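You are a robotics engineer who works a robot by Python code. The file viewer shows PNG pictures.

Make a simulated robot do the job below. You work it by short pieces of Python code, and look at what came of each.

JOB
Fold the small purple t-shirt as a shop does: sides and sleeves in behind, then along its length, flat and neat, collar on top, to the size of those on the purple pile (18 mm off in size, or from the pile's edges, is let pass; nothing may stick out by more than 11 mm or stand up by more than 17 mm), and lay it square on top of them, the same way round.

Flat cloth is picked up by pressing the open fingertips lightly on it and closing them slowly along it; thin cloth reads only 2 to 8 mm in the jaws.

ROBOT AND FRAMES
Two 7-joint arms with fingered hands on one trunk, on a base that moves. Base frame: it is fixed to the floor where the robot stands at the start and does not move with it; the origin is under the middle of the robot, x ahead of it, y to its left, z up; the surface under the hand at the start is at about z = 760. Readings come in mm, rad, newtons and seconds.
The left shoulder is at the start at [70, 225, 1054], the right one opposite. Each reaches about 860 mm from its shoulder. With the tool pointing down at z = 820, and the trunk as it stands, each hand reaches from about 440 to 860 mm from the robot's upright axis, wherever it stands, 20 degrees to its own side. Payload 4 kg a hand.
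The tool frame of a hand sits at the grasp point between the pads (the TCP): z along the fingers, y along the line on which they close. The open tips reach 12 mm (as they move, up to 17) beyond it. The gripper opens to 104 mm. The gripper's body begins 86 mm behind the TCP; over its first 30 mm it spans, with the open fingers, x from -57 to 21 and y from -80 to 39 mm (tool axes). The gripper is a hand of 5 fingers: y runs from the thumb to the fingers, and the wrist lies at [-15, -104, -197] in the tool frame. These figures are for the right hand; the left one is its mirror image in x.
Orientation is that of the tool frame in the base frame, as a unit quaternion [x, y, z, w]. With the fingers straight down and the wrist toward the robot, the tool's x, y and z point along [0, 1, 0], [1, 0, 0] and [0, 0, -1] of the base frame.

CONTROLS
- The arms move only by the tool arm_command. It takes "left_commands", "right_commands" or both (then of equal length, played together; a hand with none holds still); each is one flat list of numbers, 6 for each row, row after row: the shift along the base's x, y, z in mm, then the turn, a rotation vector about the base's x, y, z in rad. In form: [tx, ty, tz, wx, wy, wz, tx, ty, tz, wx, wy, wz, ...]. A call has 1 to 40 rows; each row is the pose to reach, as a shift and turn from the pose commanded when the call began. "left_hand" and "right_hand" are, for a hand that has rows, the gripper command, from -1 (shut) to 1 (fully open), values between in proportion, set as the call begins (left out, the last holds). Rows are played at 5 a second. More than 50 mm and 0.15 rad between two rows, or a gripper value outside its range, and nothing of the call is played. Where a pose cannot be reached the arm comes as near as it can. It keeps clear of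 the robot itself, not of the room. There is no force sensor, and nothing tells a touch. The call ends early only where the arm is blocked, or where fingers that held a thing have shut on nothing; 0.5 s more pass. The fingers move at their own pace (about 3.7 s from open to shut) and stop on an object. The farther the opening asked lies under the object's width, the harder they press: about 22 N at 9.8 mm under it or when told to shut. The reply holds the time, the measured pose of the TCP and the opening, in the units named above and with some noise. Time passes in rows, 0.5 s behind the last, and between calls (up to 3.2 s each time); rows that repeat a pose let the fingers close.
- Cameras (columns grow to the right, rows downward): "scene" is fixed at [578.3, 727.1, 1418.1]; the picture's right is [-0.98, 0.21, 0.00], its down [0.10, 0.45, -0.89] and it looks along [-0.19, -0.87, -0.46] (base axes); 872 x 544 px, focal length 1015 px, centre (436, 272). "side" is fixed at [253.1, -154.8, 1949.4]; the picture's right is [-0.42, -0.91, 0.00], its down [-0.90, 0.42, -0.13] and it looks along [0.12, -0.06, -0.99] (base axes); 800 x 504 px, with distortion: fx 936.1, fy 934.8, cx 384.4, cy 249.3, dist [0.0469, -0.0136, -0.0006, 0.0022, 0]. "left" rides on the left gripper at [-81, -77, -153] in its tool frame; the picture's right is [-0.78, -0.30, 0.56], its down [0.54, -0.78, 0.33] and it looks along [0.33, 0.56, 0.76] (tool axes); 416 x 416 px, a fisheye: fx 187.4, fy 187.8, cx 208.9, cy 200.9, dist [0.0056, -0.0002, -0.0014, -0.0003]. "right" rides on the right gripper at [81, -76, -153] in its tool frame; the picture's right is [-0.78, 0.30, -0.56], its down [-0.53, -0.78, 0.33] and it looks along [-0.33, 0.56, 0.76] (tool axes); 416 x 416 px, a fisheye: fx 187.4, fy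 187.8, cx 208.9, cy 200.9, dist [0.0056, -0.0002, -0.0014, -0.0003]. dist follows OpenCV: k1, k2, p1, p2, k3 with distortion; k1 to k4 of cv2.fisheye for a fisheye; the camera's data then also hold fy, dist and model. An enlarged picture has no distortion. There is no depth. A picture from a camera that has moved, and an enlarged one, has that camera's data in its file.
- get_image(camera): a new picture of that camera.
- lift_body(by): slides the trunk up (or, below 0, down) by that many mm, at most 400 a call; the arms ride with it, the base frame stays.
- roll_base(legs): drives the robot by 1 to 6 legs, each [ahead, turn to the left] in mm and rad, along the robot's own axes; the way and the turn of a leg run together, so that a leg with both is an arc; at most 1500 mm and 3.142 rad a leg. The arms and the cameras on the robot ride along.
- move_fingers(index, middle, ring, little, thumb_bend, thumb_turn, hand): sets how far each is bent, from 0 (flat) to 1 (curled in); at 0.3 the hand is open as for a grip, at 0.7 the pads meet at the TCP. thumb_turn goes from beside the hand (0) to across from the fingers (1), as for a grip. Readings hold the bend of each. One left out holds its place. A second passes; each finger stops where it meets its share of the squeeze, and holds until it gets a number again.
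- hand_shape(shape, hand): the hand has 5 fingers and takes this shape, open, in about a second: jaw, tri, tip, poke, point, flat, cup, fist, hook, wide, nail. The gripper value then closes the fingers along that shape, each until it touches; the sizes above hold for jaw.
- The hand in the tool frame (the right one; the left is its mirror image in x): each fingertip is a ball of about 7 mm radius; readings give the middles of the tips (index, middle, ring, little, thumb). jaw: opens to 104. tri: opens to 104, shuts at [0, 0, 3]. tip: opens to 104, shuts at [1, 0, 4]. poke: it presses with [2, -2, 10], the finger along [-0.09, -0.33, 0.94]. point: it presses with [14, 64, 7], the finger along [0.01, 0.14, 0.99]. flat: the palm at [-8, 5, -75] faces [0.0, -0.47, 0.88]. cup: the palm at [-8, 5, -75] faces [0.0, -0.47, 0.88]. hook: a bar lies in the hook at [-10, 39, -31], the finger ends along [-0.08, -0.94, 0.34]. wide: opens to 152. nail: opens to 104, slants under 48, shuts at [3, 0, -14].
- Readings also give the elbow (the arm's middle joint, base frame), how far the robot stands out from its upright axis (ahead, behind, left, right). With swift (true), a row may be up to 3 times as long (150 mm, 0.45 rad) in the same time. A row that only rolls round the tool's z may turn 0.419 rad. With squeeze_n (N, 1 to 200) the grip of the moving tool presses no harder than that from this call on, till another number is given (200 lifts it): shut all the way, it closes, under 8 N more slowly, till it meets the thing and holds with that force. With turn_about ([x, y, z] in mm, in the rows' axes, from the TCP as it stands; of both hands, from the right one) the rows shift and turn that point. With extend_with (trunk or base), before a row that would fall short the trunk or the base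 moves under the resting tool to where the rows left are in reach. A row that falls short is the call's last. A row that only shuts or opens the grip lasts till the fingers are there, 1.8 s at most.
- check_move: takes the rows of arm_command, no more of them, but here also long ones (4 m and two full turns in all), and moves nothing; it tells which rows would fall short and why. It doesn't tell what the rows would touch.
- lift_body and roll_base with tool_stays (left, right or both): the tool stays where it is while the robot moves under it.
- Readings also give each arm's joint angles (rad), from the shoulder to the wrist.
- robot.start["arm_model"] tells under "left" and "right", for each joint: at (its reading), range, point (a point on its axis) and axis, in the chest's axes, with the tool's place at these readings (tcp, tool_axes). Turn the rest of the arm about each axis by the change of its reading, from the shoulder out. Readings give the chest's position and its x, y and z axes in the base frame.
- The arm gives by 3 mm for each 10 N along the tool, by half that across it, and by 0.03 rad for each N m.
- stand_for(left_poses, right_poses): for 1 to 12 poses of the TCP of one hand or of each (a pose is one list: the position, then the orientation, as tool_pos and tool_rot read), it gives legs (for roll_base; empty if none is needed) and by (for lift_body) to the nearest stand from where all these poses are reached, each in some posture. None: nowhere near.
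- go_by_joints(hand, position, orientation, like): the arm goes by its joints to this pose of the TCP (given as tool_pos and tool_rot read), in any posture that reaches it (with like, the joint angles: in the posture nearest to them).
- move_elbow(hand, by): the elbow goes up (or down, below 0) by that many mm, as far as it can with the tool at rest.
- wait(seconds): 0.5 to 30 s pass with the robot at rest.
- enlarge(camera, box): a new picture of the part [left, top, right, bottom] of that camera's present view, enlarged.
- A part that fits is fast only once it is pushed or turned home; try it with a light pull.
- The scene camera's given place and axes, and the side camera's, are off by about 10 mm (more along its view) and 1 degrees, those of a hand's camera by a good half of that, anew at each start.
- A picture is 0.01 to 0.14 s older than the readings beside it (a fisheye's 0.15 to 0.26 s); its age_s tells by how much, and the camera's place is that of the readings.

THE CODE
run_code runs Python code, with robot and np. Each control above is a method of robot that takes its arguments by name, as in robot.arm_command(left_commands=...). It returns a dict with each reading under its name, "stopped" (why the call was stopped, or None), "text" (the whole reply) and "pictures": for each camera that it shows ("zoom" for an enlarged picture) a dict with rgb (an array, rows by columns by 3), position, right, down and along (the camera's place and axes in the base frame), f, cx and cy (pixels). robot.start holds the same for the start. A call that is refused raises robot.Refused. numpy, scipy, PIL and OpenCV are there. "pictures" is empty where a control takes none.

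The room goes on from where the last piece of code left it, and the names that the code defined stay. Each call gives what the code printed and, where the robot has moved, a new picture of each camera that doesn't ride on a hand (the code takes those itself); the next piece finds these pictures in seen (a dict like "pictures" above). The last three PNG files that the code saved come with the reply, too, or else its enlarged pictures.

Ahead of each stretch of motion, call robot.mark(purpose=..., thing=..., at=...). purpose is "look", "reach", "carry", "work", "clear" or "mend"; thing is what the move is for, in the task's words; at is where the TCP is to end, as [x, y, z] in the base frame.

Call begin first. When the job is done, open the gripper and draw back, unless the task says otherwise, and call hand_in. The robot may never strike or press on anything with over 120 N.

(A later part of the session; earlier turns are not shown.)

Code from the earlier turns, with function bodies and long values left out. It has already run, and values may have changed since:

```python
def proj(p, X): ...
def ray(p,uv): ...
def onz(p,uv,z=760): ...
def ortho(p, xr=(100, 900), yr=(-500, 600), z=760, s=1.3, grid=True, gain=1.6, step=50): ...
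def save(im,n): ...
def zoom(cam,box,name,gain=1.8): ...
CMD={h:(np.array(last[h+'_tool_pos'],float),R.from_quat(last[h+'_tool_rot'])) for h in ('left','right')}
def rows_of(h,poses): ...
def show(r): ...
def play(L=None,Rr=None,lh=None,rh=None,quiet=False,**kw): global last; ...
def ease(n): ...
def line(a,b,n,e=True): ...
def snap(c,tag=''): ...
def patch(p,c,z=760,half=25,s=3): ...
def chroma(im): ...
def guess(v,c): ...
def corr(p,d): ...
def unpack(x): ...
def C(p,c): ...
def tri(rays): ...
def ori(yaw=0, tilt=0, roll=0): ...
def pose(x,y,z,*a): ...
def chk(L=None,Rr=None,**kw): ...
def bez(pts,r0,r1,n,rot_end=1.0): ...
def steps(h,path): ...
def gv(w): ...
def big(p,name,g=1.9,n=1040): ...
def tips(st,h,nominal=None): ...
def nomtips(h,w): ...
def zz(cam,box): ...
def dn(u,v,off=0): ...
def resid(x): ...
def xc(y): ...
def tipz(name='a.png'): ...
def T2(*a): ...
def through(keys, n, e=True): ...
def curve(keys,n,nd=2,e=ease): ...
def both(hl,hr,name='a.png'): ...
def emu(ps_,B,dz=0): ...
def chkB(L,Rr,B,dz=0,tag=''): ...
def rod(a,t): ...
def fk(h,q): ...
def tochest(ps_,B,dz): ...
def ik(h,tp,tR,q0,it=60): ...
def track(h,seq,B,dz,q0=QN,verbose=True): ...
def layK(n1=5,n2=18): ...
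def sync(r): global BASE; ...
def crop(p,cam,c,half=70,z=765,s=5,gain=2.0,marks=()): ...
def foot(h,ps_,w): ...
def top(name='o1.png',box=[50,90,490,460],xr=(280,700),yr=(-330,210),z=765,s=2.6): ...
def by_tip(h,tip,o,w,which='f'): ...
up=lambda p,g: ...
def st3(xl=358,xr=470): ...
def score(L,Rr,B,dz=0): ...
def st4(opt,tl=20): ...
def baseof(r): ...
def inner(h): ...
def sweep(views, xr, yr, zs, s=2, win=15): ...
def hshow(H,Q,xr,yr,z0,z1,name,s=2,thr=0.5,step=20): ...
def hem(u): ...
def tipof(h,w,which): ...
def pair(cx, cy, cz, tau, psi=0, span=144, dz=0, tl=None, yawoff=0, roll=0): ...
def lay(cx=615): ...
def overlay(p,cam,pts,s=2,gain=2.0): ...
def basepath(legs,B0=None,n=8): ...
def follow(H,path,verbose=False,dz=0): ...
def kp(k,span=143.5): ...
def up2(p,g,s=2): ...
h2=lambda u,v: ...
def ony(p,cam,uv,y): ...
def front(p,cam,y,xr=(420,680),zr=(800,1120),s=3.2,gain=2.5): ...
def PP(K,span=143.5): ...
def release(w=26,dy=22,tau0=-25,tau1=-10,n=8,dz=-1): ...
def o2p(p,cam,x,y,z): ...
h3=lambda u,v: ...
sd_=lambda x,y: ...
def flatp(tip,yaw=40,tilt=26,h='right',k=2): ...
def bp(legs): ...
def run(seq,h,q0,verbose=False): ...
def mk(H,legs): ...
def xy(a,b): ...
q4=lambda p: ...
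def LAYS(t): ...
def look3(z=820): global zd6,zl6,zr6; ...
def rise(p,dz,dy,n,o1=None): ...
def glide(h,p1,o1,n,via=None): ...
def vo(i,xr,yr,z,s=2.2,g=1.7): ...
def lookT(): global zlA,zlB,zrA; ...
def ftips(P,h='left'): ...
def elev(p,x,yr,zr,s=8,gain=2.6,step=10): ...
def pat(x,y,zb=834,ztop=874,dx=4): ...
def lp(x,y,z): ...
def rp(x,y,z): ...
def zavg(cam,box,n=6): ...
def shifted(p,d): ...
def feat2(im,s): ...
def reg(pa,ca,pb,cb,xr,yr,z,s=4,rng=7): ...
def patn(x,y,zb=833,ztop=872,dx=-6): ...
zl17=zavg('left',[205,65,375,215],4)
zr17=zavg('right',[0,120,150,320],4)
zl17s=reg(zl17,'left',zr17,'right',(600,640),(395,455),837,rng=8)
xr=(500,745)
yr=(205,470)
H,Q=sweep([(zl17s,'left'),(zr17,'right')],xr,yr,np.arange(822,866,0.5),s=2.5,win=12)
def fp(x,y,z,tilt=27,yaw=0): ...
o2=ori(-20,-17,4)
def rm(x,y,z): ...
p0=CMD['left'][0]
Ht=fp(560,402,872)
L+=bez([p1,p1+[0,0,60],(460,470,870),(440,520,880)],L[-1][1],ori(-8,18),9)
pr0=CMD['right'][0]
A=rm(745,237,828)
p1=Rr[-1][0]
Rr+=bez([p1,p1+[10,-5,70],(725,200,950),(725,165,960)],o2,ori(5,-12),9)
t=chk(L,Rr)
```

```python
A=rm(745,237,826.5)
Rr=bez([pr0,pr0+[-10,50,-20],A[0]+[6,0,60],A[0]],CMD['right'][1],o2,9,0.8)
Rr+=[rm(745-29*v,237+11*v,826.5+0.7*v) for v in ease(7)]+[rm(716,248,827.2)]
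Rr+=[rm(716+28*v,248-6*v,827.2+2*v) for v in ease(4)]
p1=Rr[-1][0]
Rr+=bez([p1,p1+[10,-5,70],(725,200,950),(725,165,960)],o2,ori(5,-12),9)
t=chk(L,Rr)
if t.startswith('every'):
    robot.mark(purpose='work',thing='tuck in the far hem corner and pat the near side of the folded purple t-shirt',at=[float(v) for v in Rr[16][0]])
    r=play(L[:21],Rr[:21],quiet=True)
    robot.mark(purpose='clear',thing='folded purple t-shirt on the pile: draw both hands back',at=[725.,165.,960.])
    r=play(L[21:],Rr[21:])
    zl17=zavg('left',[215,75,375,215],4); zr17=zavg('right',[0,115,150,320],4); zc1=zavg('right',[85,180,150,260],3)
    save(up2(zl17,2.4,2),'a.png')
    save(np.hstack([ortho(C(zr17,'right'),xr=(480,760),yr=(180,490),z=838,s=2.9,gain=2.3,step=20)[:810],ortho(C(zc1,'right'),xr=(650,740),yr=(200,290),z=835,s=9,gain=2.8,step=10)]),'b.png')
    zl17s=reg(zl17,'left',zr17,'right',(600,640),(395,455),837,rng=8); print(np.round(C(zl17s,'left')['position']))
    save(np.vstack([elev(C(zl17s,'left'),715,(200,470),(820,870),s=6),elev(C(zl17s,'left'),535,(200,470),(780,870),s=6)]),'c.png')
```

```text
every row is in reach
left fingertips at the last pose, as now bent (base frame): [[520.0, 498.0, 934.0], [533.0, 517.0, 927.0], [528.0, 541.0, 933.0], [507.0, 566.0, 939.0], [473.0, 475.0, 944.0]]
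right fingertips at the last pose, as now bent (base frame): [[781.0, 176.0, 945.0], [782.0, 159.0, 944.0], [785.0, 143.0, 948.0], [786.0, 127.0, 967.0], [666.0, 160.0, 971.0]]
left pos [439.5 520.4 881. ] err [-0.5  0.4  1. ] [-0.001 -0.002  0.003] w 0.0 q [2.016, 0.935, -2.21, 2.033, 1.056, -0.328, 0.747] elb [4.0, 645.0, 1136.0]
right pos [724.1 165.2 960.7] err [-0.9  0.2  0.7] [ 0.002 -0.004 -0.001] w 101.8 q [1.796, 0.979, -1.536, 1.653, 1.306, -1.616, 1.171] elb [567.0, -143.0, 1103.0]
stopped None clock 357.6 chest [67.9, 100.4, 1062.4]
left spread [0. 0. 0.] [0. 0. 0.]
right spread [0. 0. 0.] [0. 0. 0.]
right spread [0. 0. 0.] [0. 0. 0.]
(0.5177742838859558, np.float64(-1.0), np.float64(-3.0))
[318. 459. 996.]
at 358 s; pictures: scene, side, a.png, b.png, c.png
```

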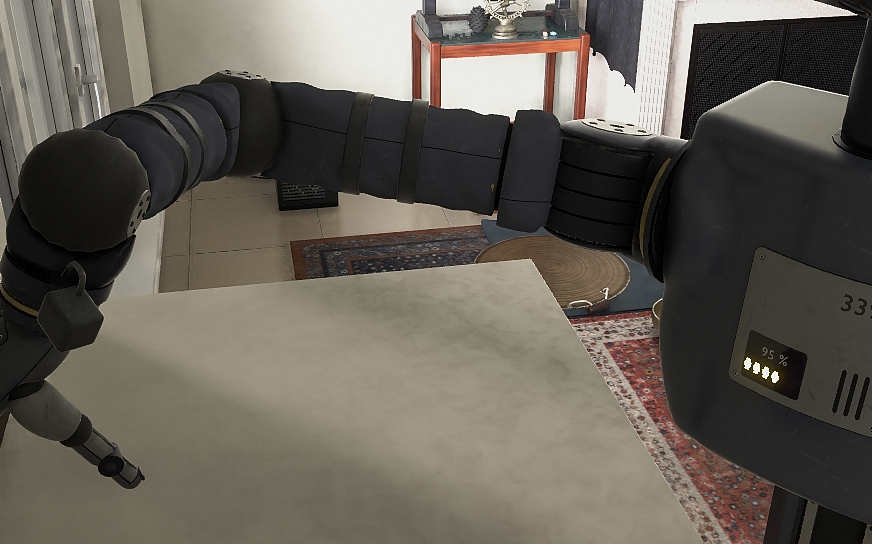

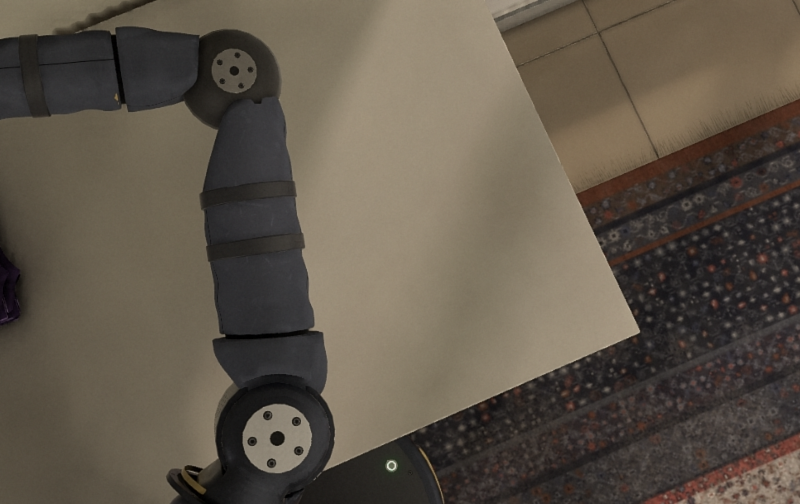

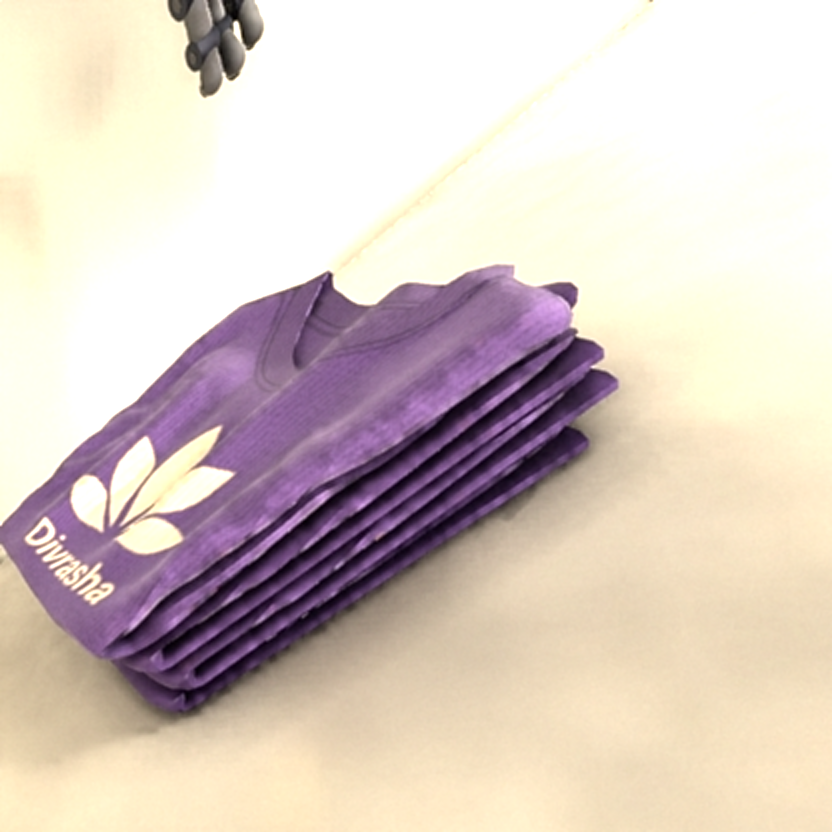

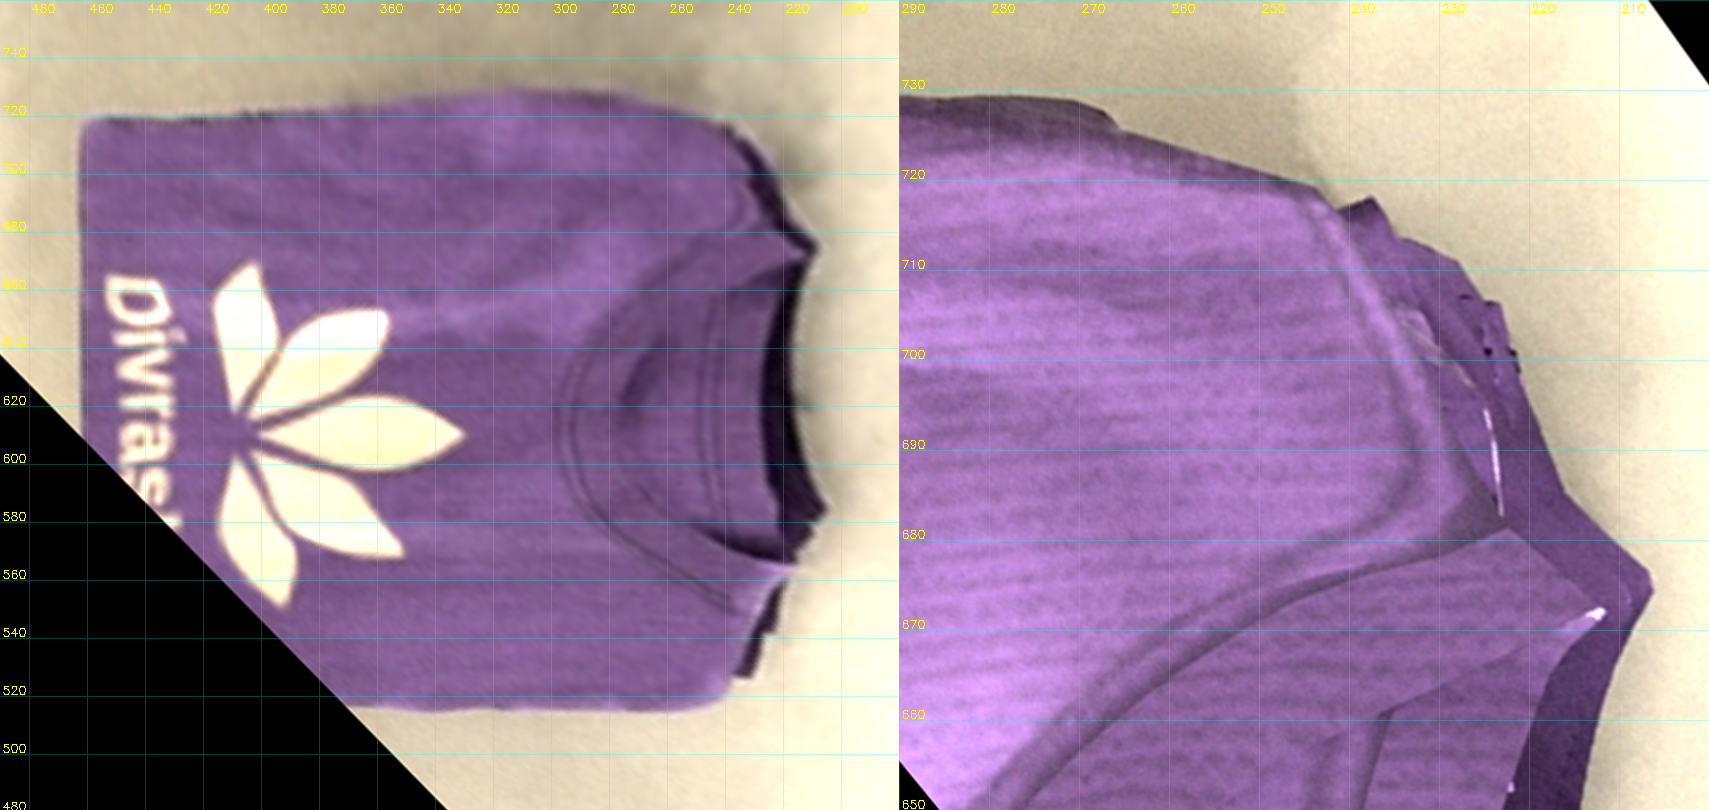

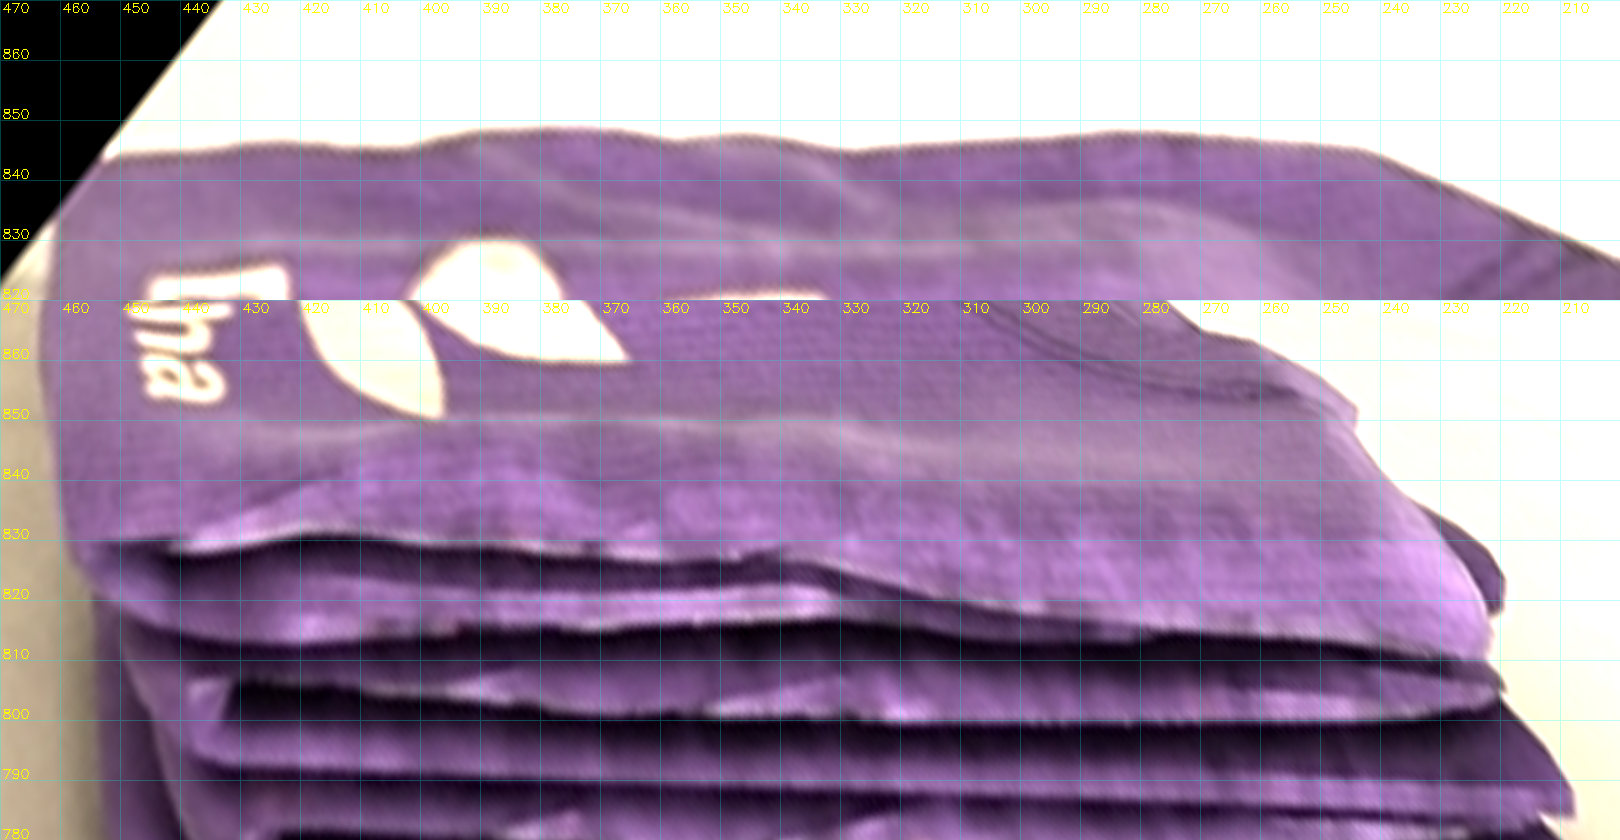

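```python
L=line(CMD['left'],(np.array([445.,530.,955.]),ori(-8,10)),5)
t=chk(L,None)
if t.startswith('every'):
    robot.mark(purpose='clear',thing='folded purple t-shirt on the pile: hands open and clear',at=[445.,530.,955.])
    r=play(L,None,quiet=True)
    r=robot.hand_shape(shape='jaw',hand='left'); last=r
    print(r['left_gripper_width'],r['right_gripper_width'],r['left_shape'],r['right_shape'],r['stopped'])
    hl=snap('left','end'); hr=snap('right','end'); both(hl,hr,'a.png')
    zl18=zavg('left',[210,85,380,245],3); zr18=zavg('right',[0,115,150,320],3)
    zl18s=reg(zl18,'left',zr18,'right',(600,640),(395,455),837,rng=8)
    save(np.hstack([ortho(C(zl18s,'left'),xr=(480,760),yr=(180,490),z=838,s=2.8,gain=2.3,step=20),ortho(C(zr18,'right'),xr=(480,760),yr=(180,490),z=838,s=2.8,gain=2.3,step=20)]),'b.png')
    save(ortho(C(zz('side',[0,240,60,345]),'side'),xr=(500,590),yr=(200,290),z=830,s=9,gain=2.4,step=10),'c.png')
```

```text
every row is in reach
left fingertips at the last pose, as now bent (base frame): [[532.0, 507.0, 997.0], [546.0, 527.0, 994.0], [539.0, 550.0, 996.0], [520.0, 575.0, 1005.0], [486.0, 484.0, 1013.0]]
97.1 101.8 jaw jaw None
left spread [0. 0. 0.] [0. 0. 0.]
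right spread [0. 0. 0.] [0. 0. 0.]
(0.661486804485321, np.float64(0.5), np.float64(1.0))
at 365 s; pictures: scene, side, a.png, b.png, c.png
```

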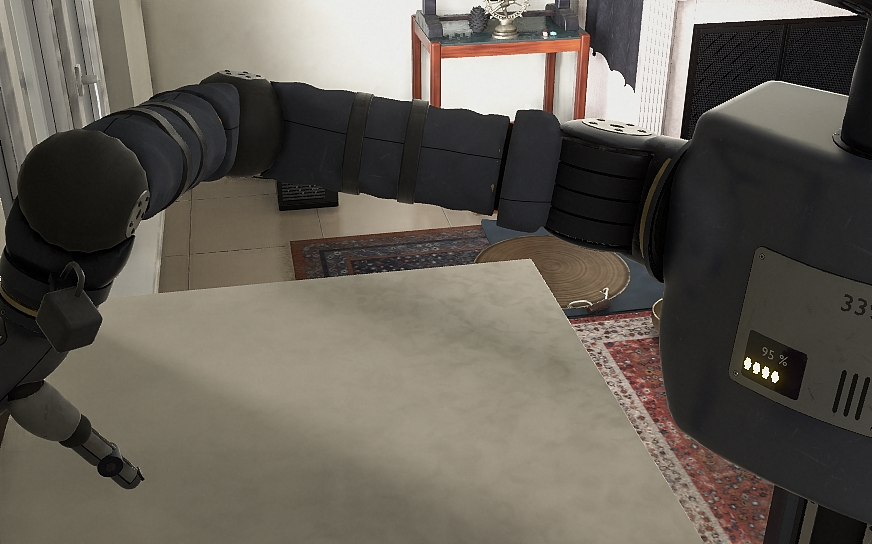

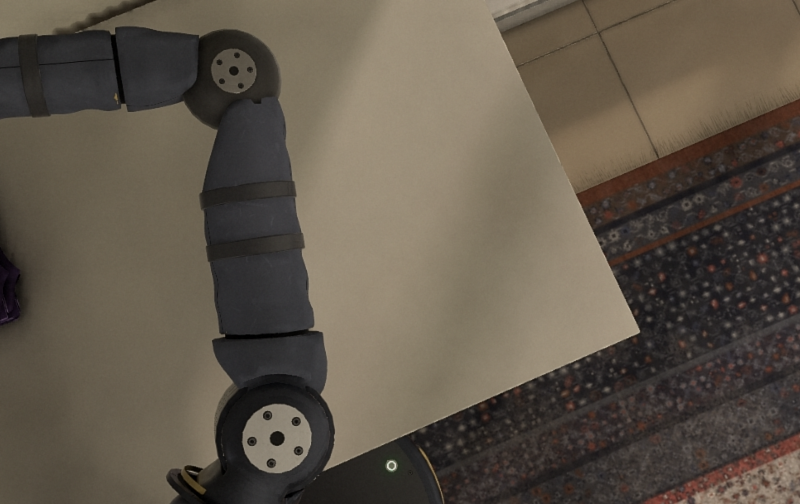

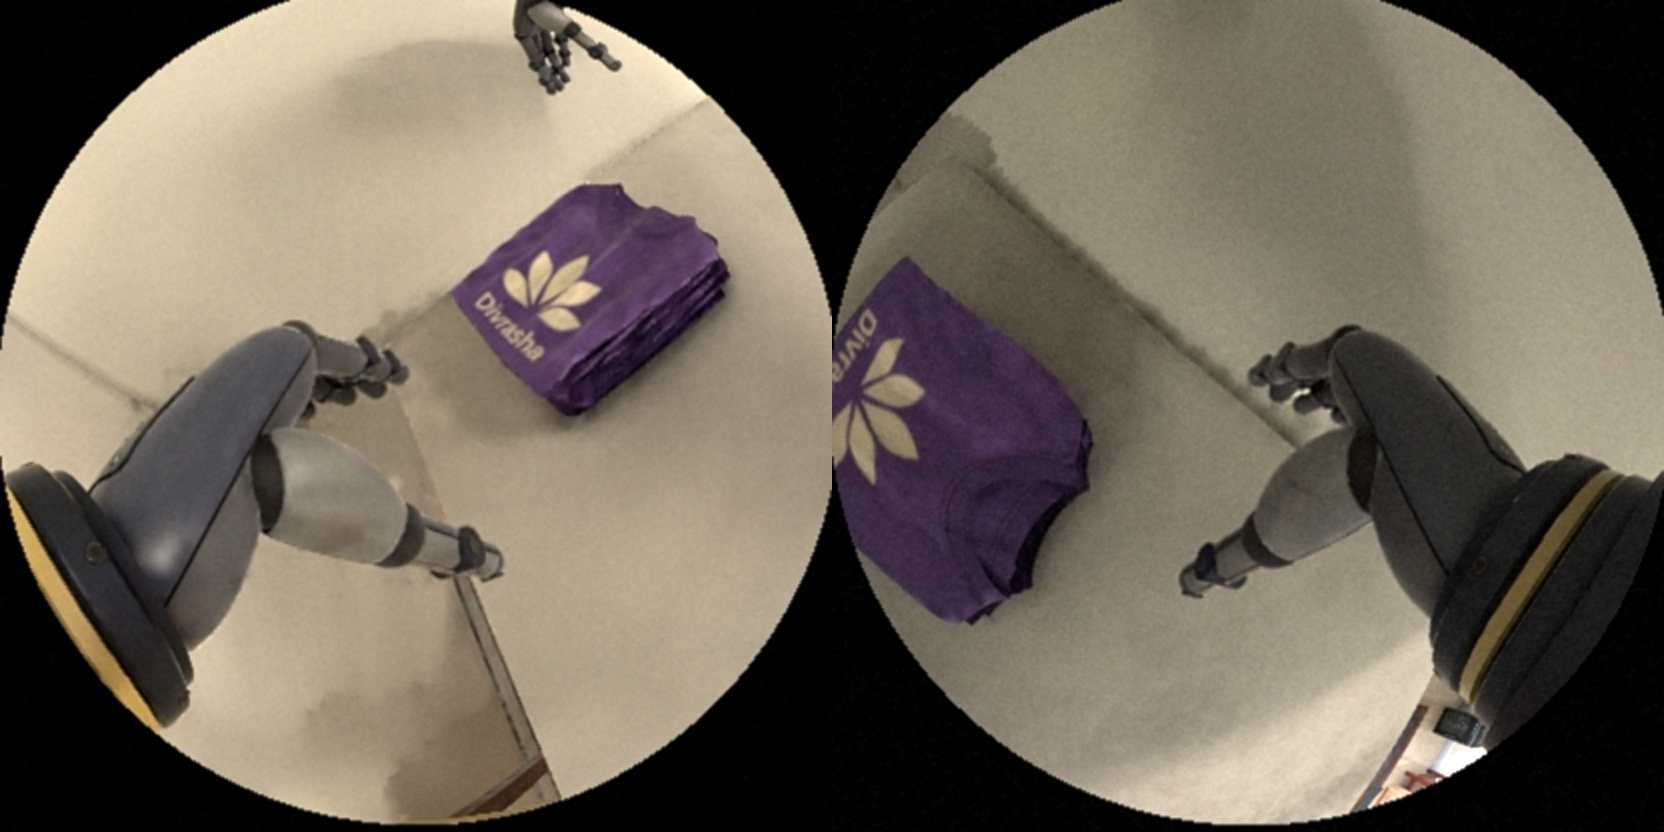

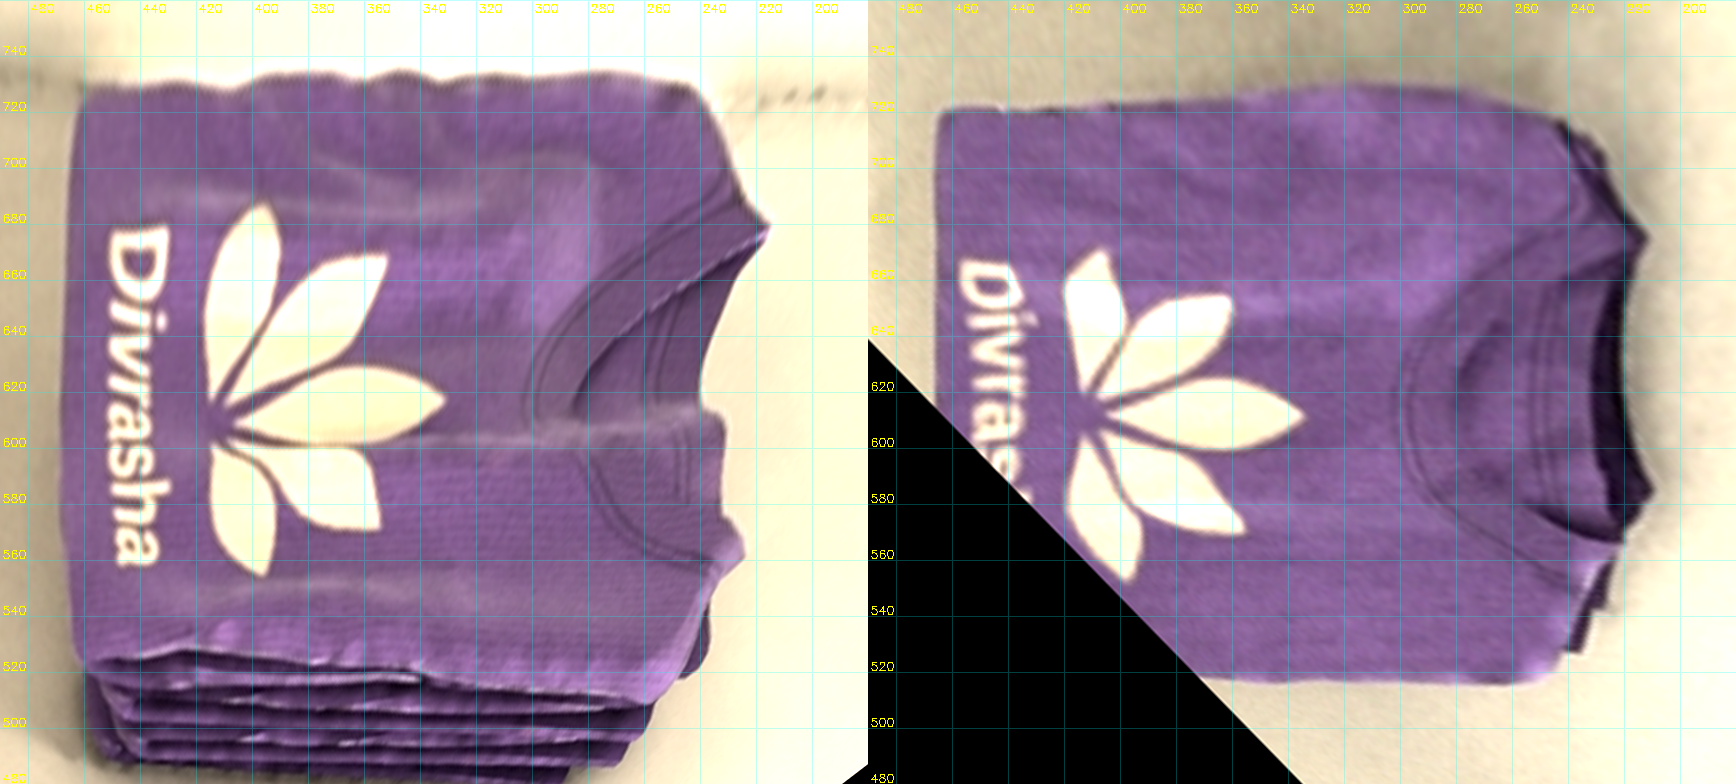

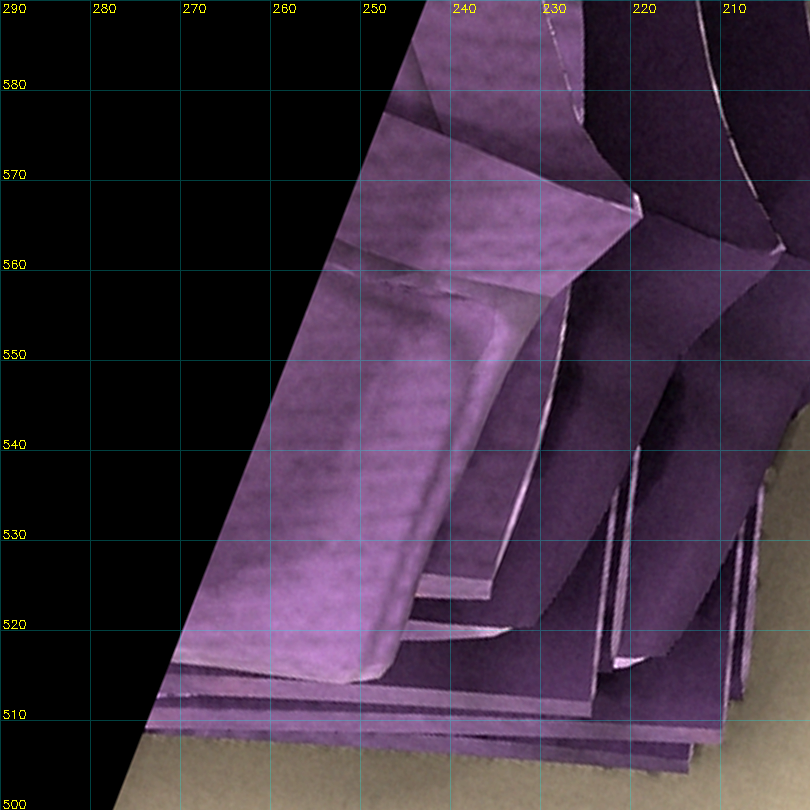

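```python
def boxof(cam,p,X,pad=4):
    uv=proj(C(p,cam),np.array(X,float)); lo=uv.min(0)-pad; hi=uv.max(0)+pad; c=(lo+hi)/2; h=(hi-lo).max()/2
    return [int(max(0,c[0]-h)),int(max(0,c[1]-h)),int(min(416,c[0]+h)),int(min(416,c[1]+h))]
X=[(x,y,845) for x in (555,625) for y in (230,410)]
bl=boxof('left',hl,X); br=boxof('right',hr,X); print(bl,br)
zlw=shifted(zavg('left',bl,6),(0.5,1,0)); zrw=zavg('right',br,6)
save(np.vstack([np.hstack([ortho(C(zlw,'left'),xr=(555,625),yr=(230,410),z=z,s=5,gain=2.3,step=10),ortho(C(zrw,'right'),xr=(555,625),yr=(230,410),z=z,s=5,gain=2.3,step=10)]) for z in (844,850,856)]),'a.png')
xr=(550,630);yr=(220,420)
H,Q=sweep([(zlw,'left'),(zrw,'right')],xr,yr,np.arange(826,864,0.5),s=4,win=7); hshow(H,Q,xr,yr,825,865,'b.png',s=4,thr=0.4,step=10)
```

```text
[257, 85, 351, 178] [0, 185, 107, 306]
left spread [0. 0. 0.] [0. 0. 0.]
right spread [0. 0. 0.] [0. 0. 0.]
at 369 s; pictures: a.png, b.png
```

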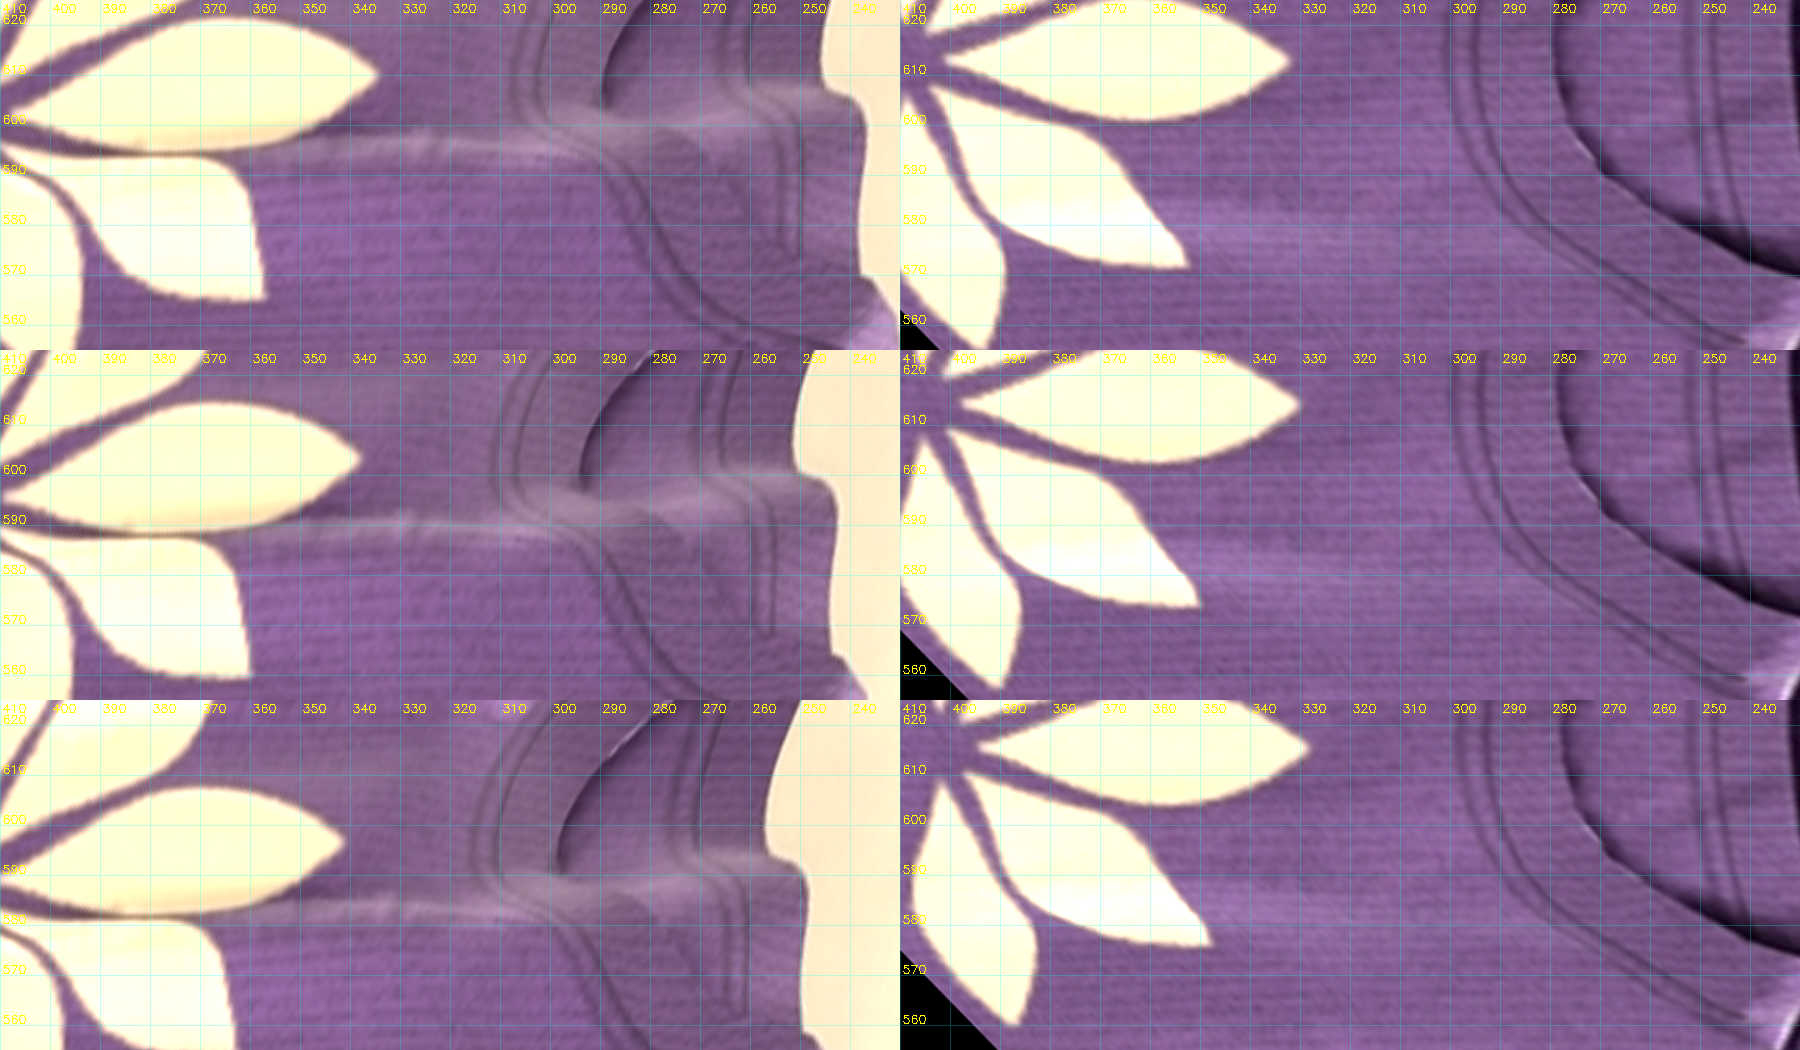

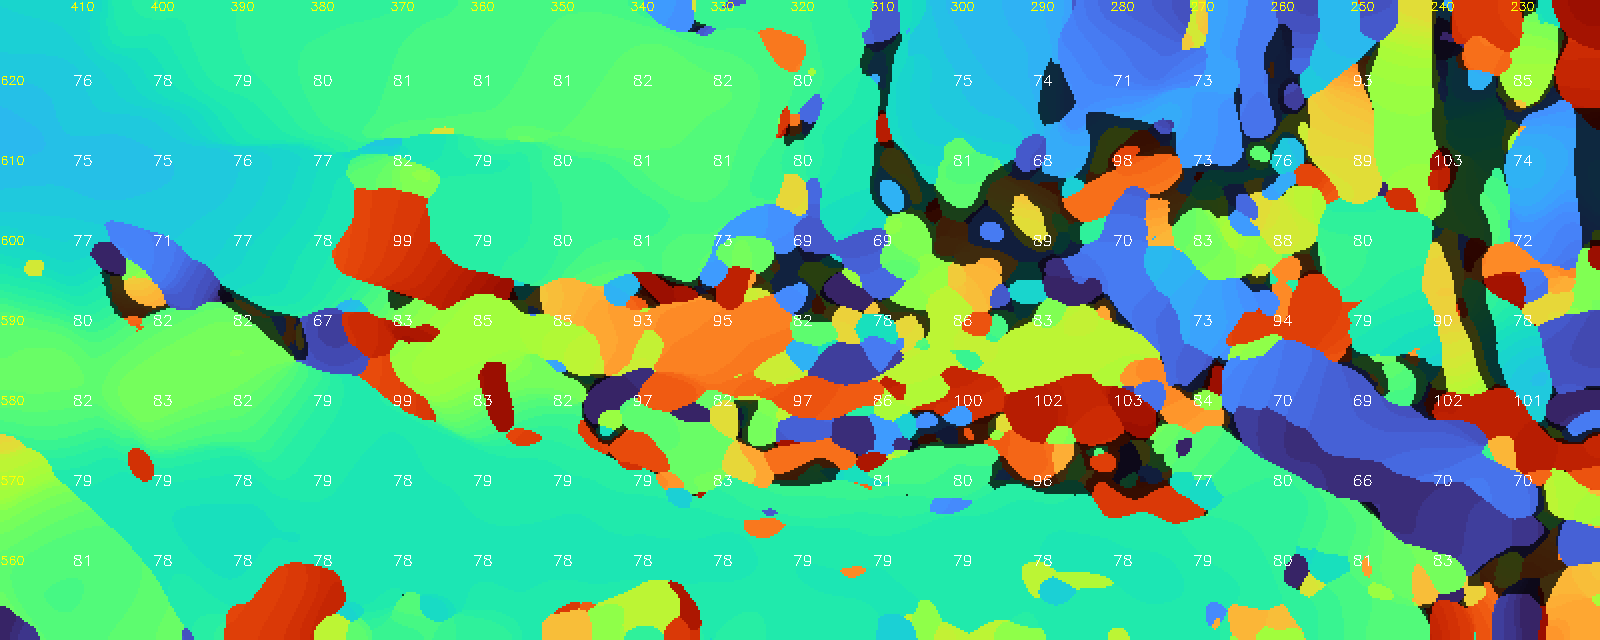

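Request:
hand_in()

```text
Handed in.
```

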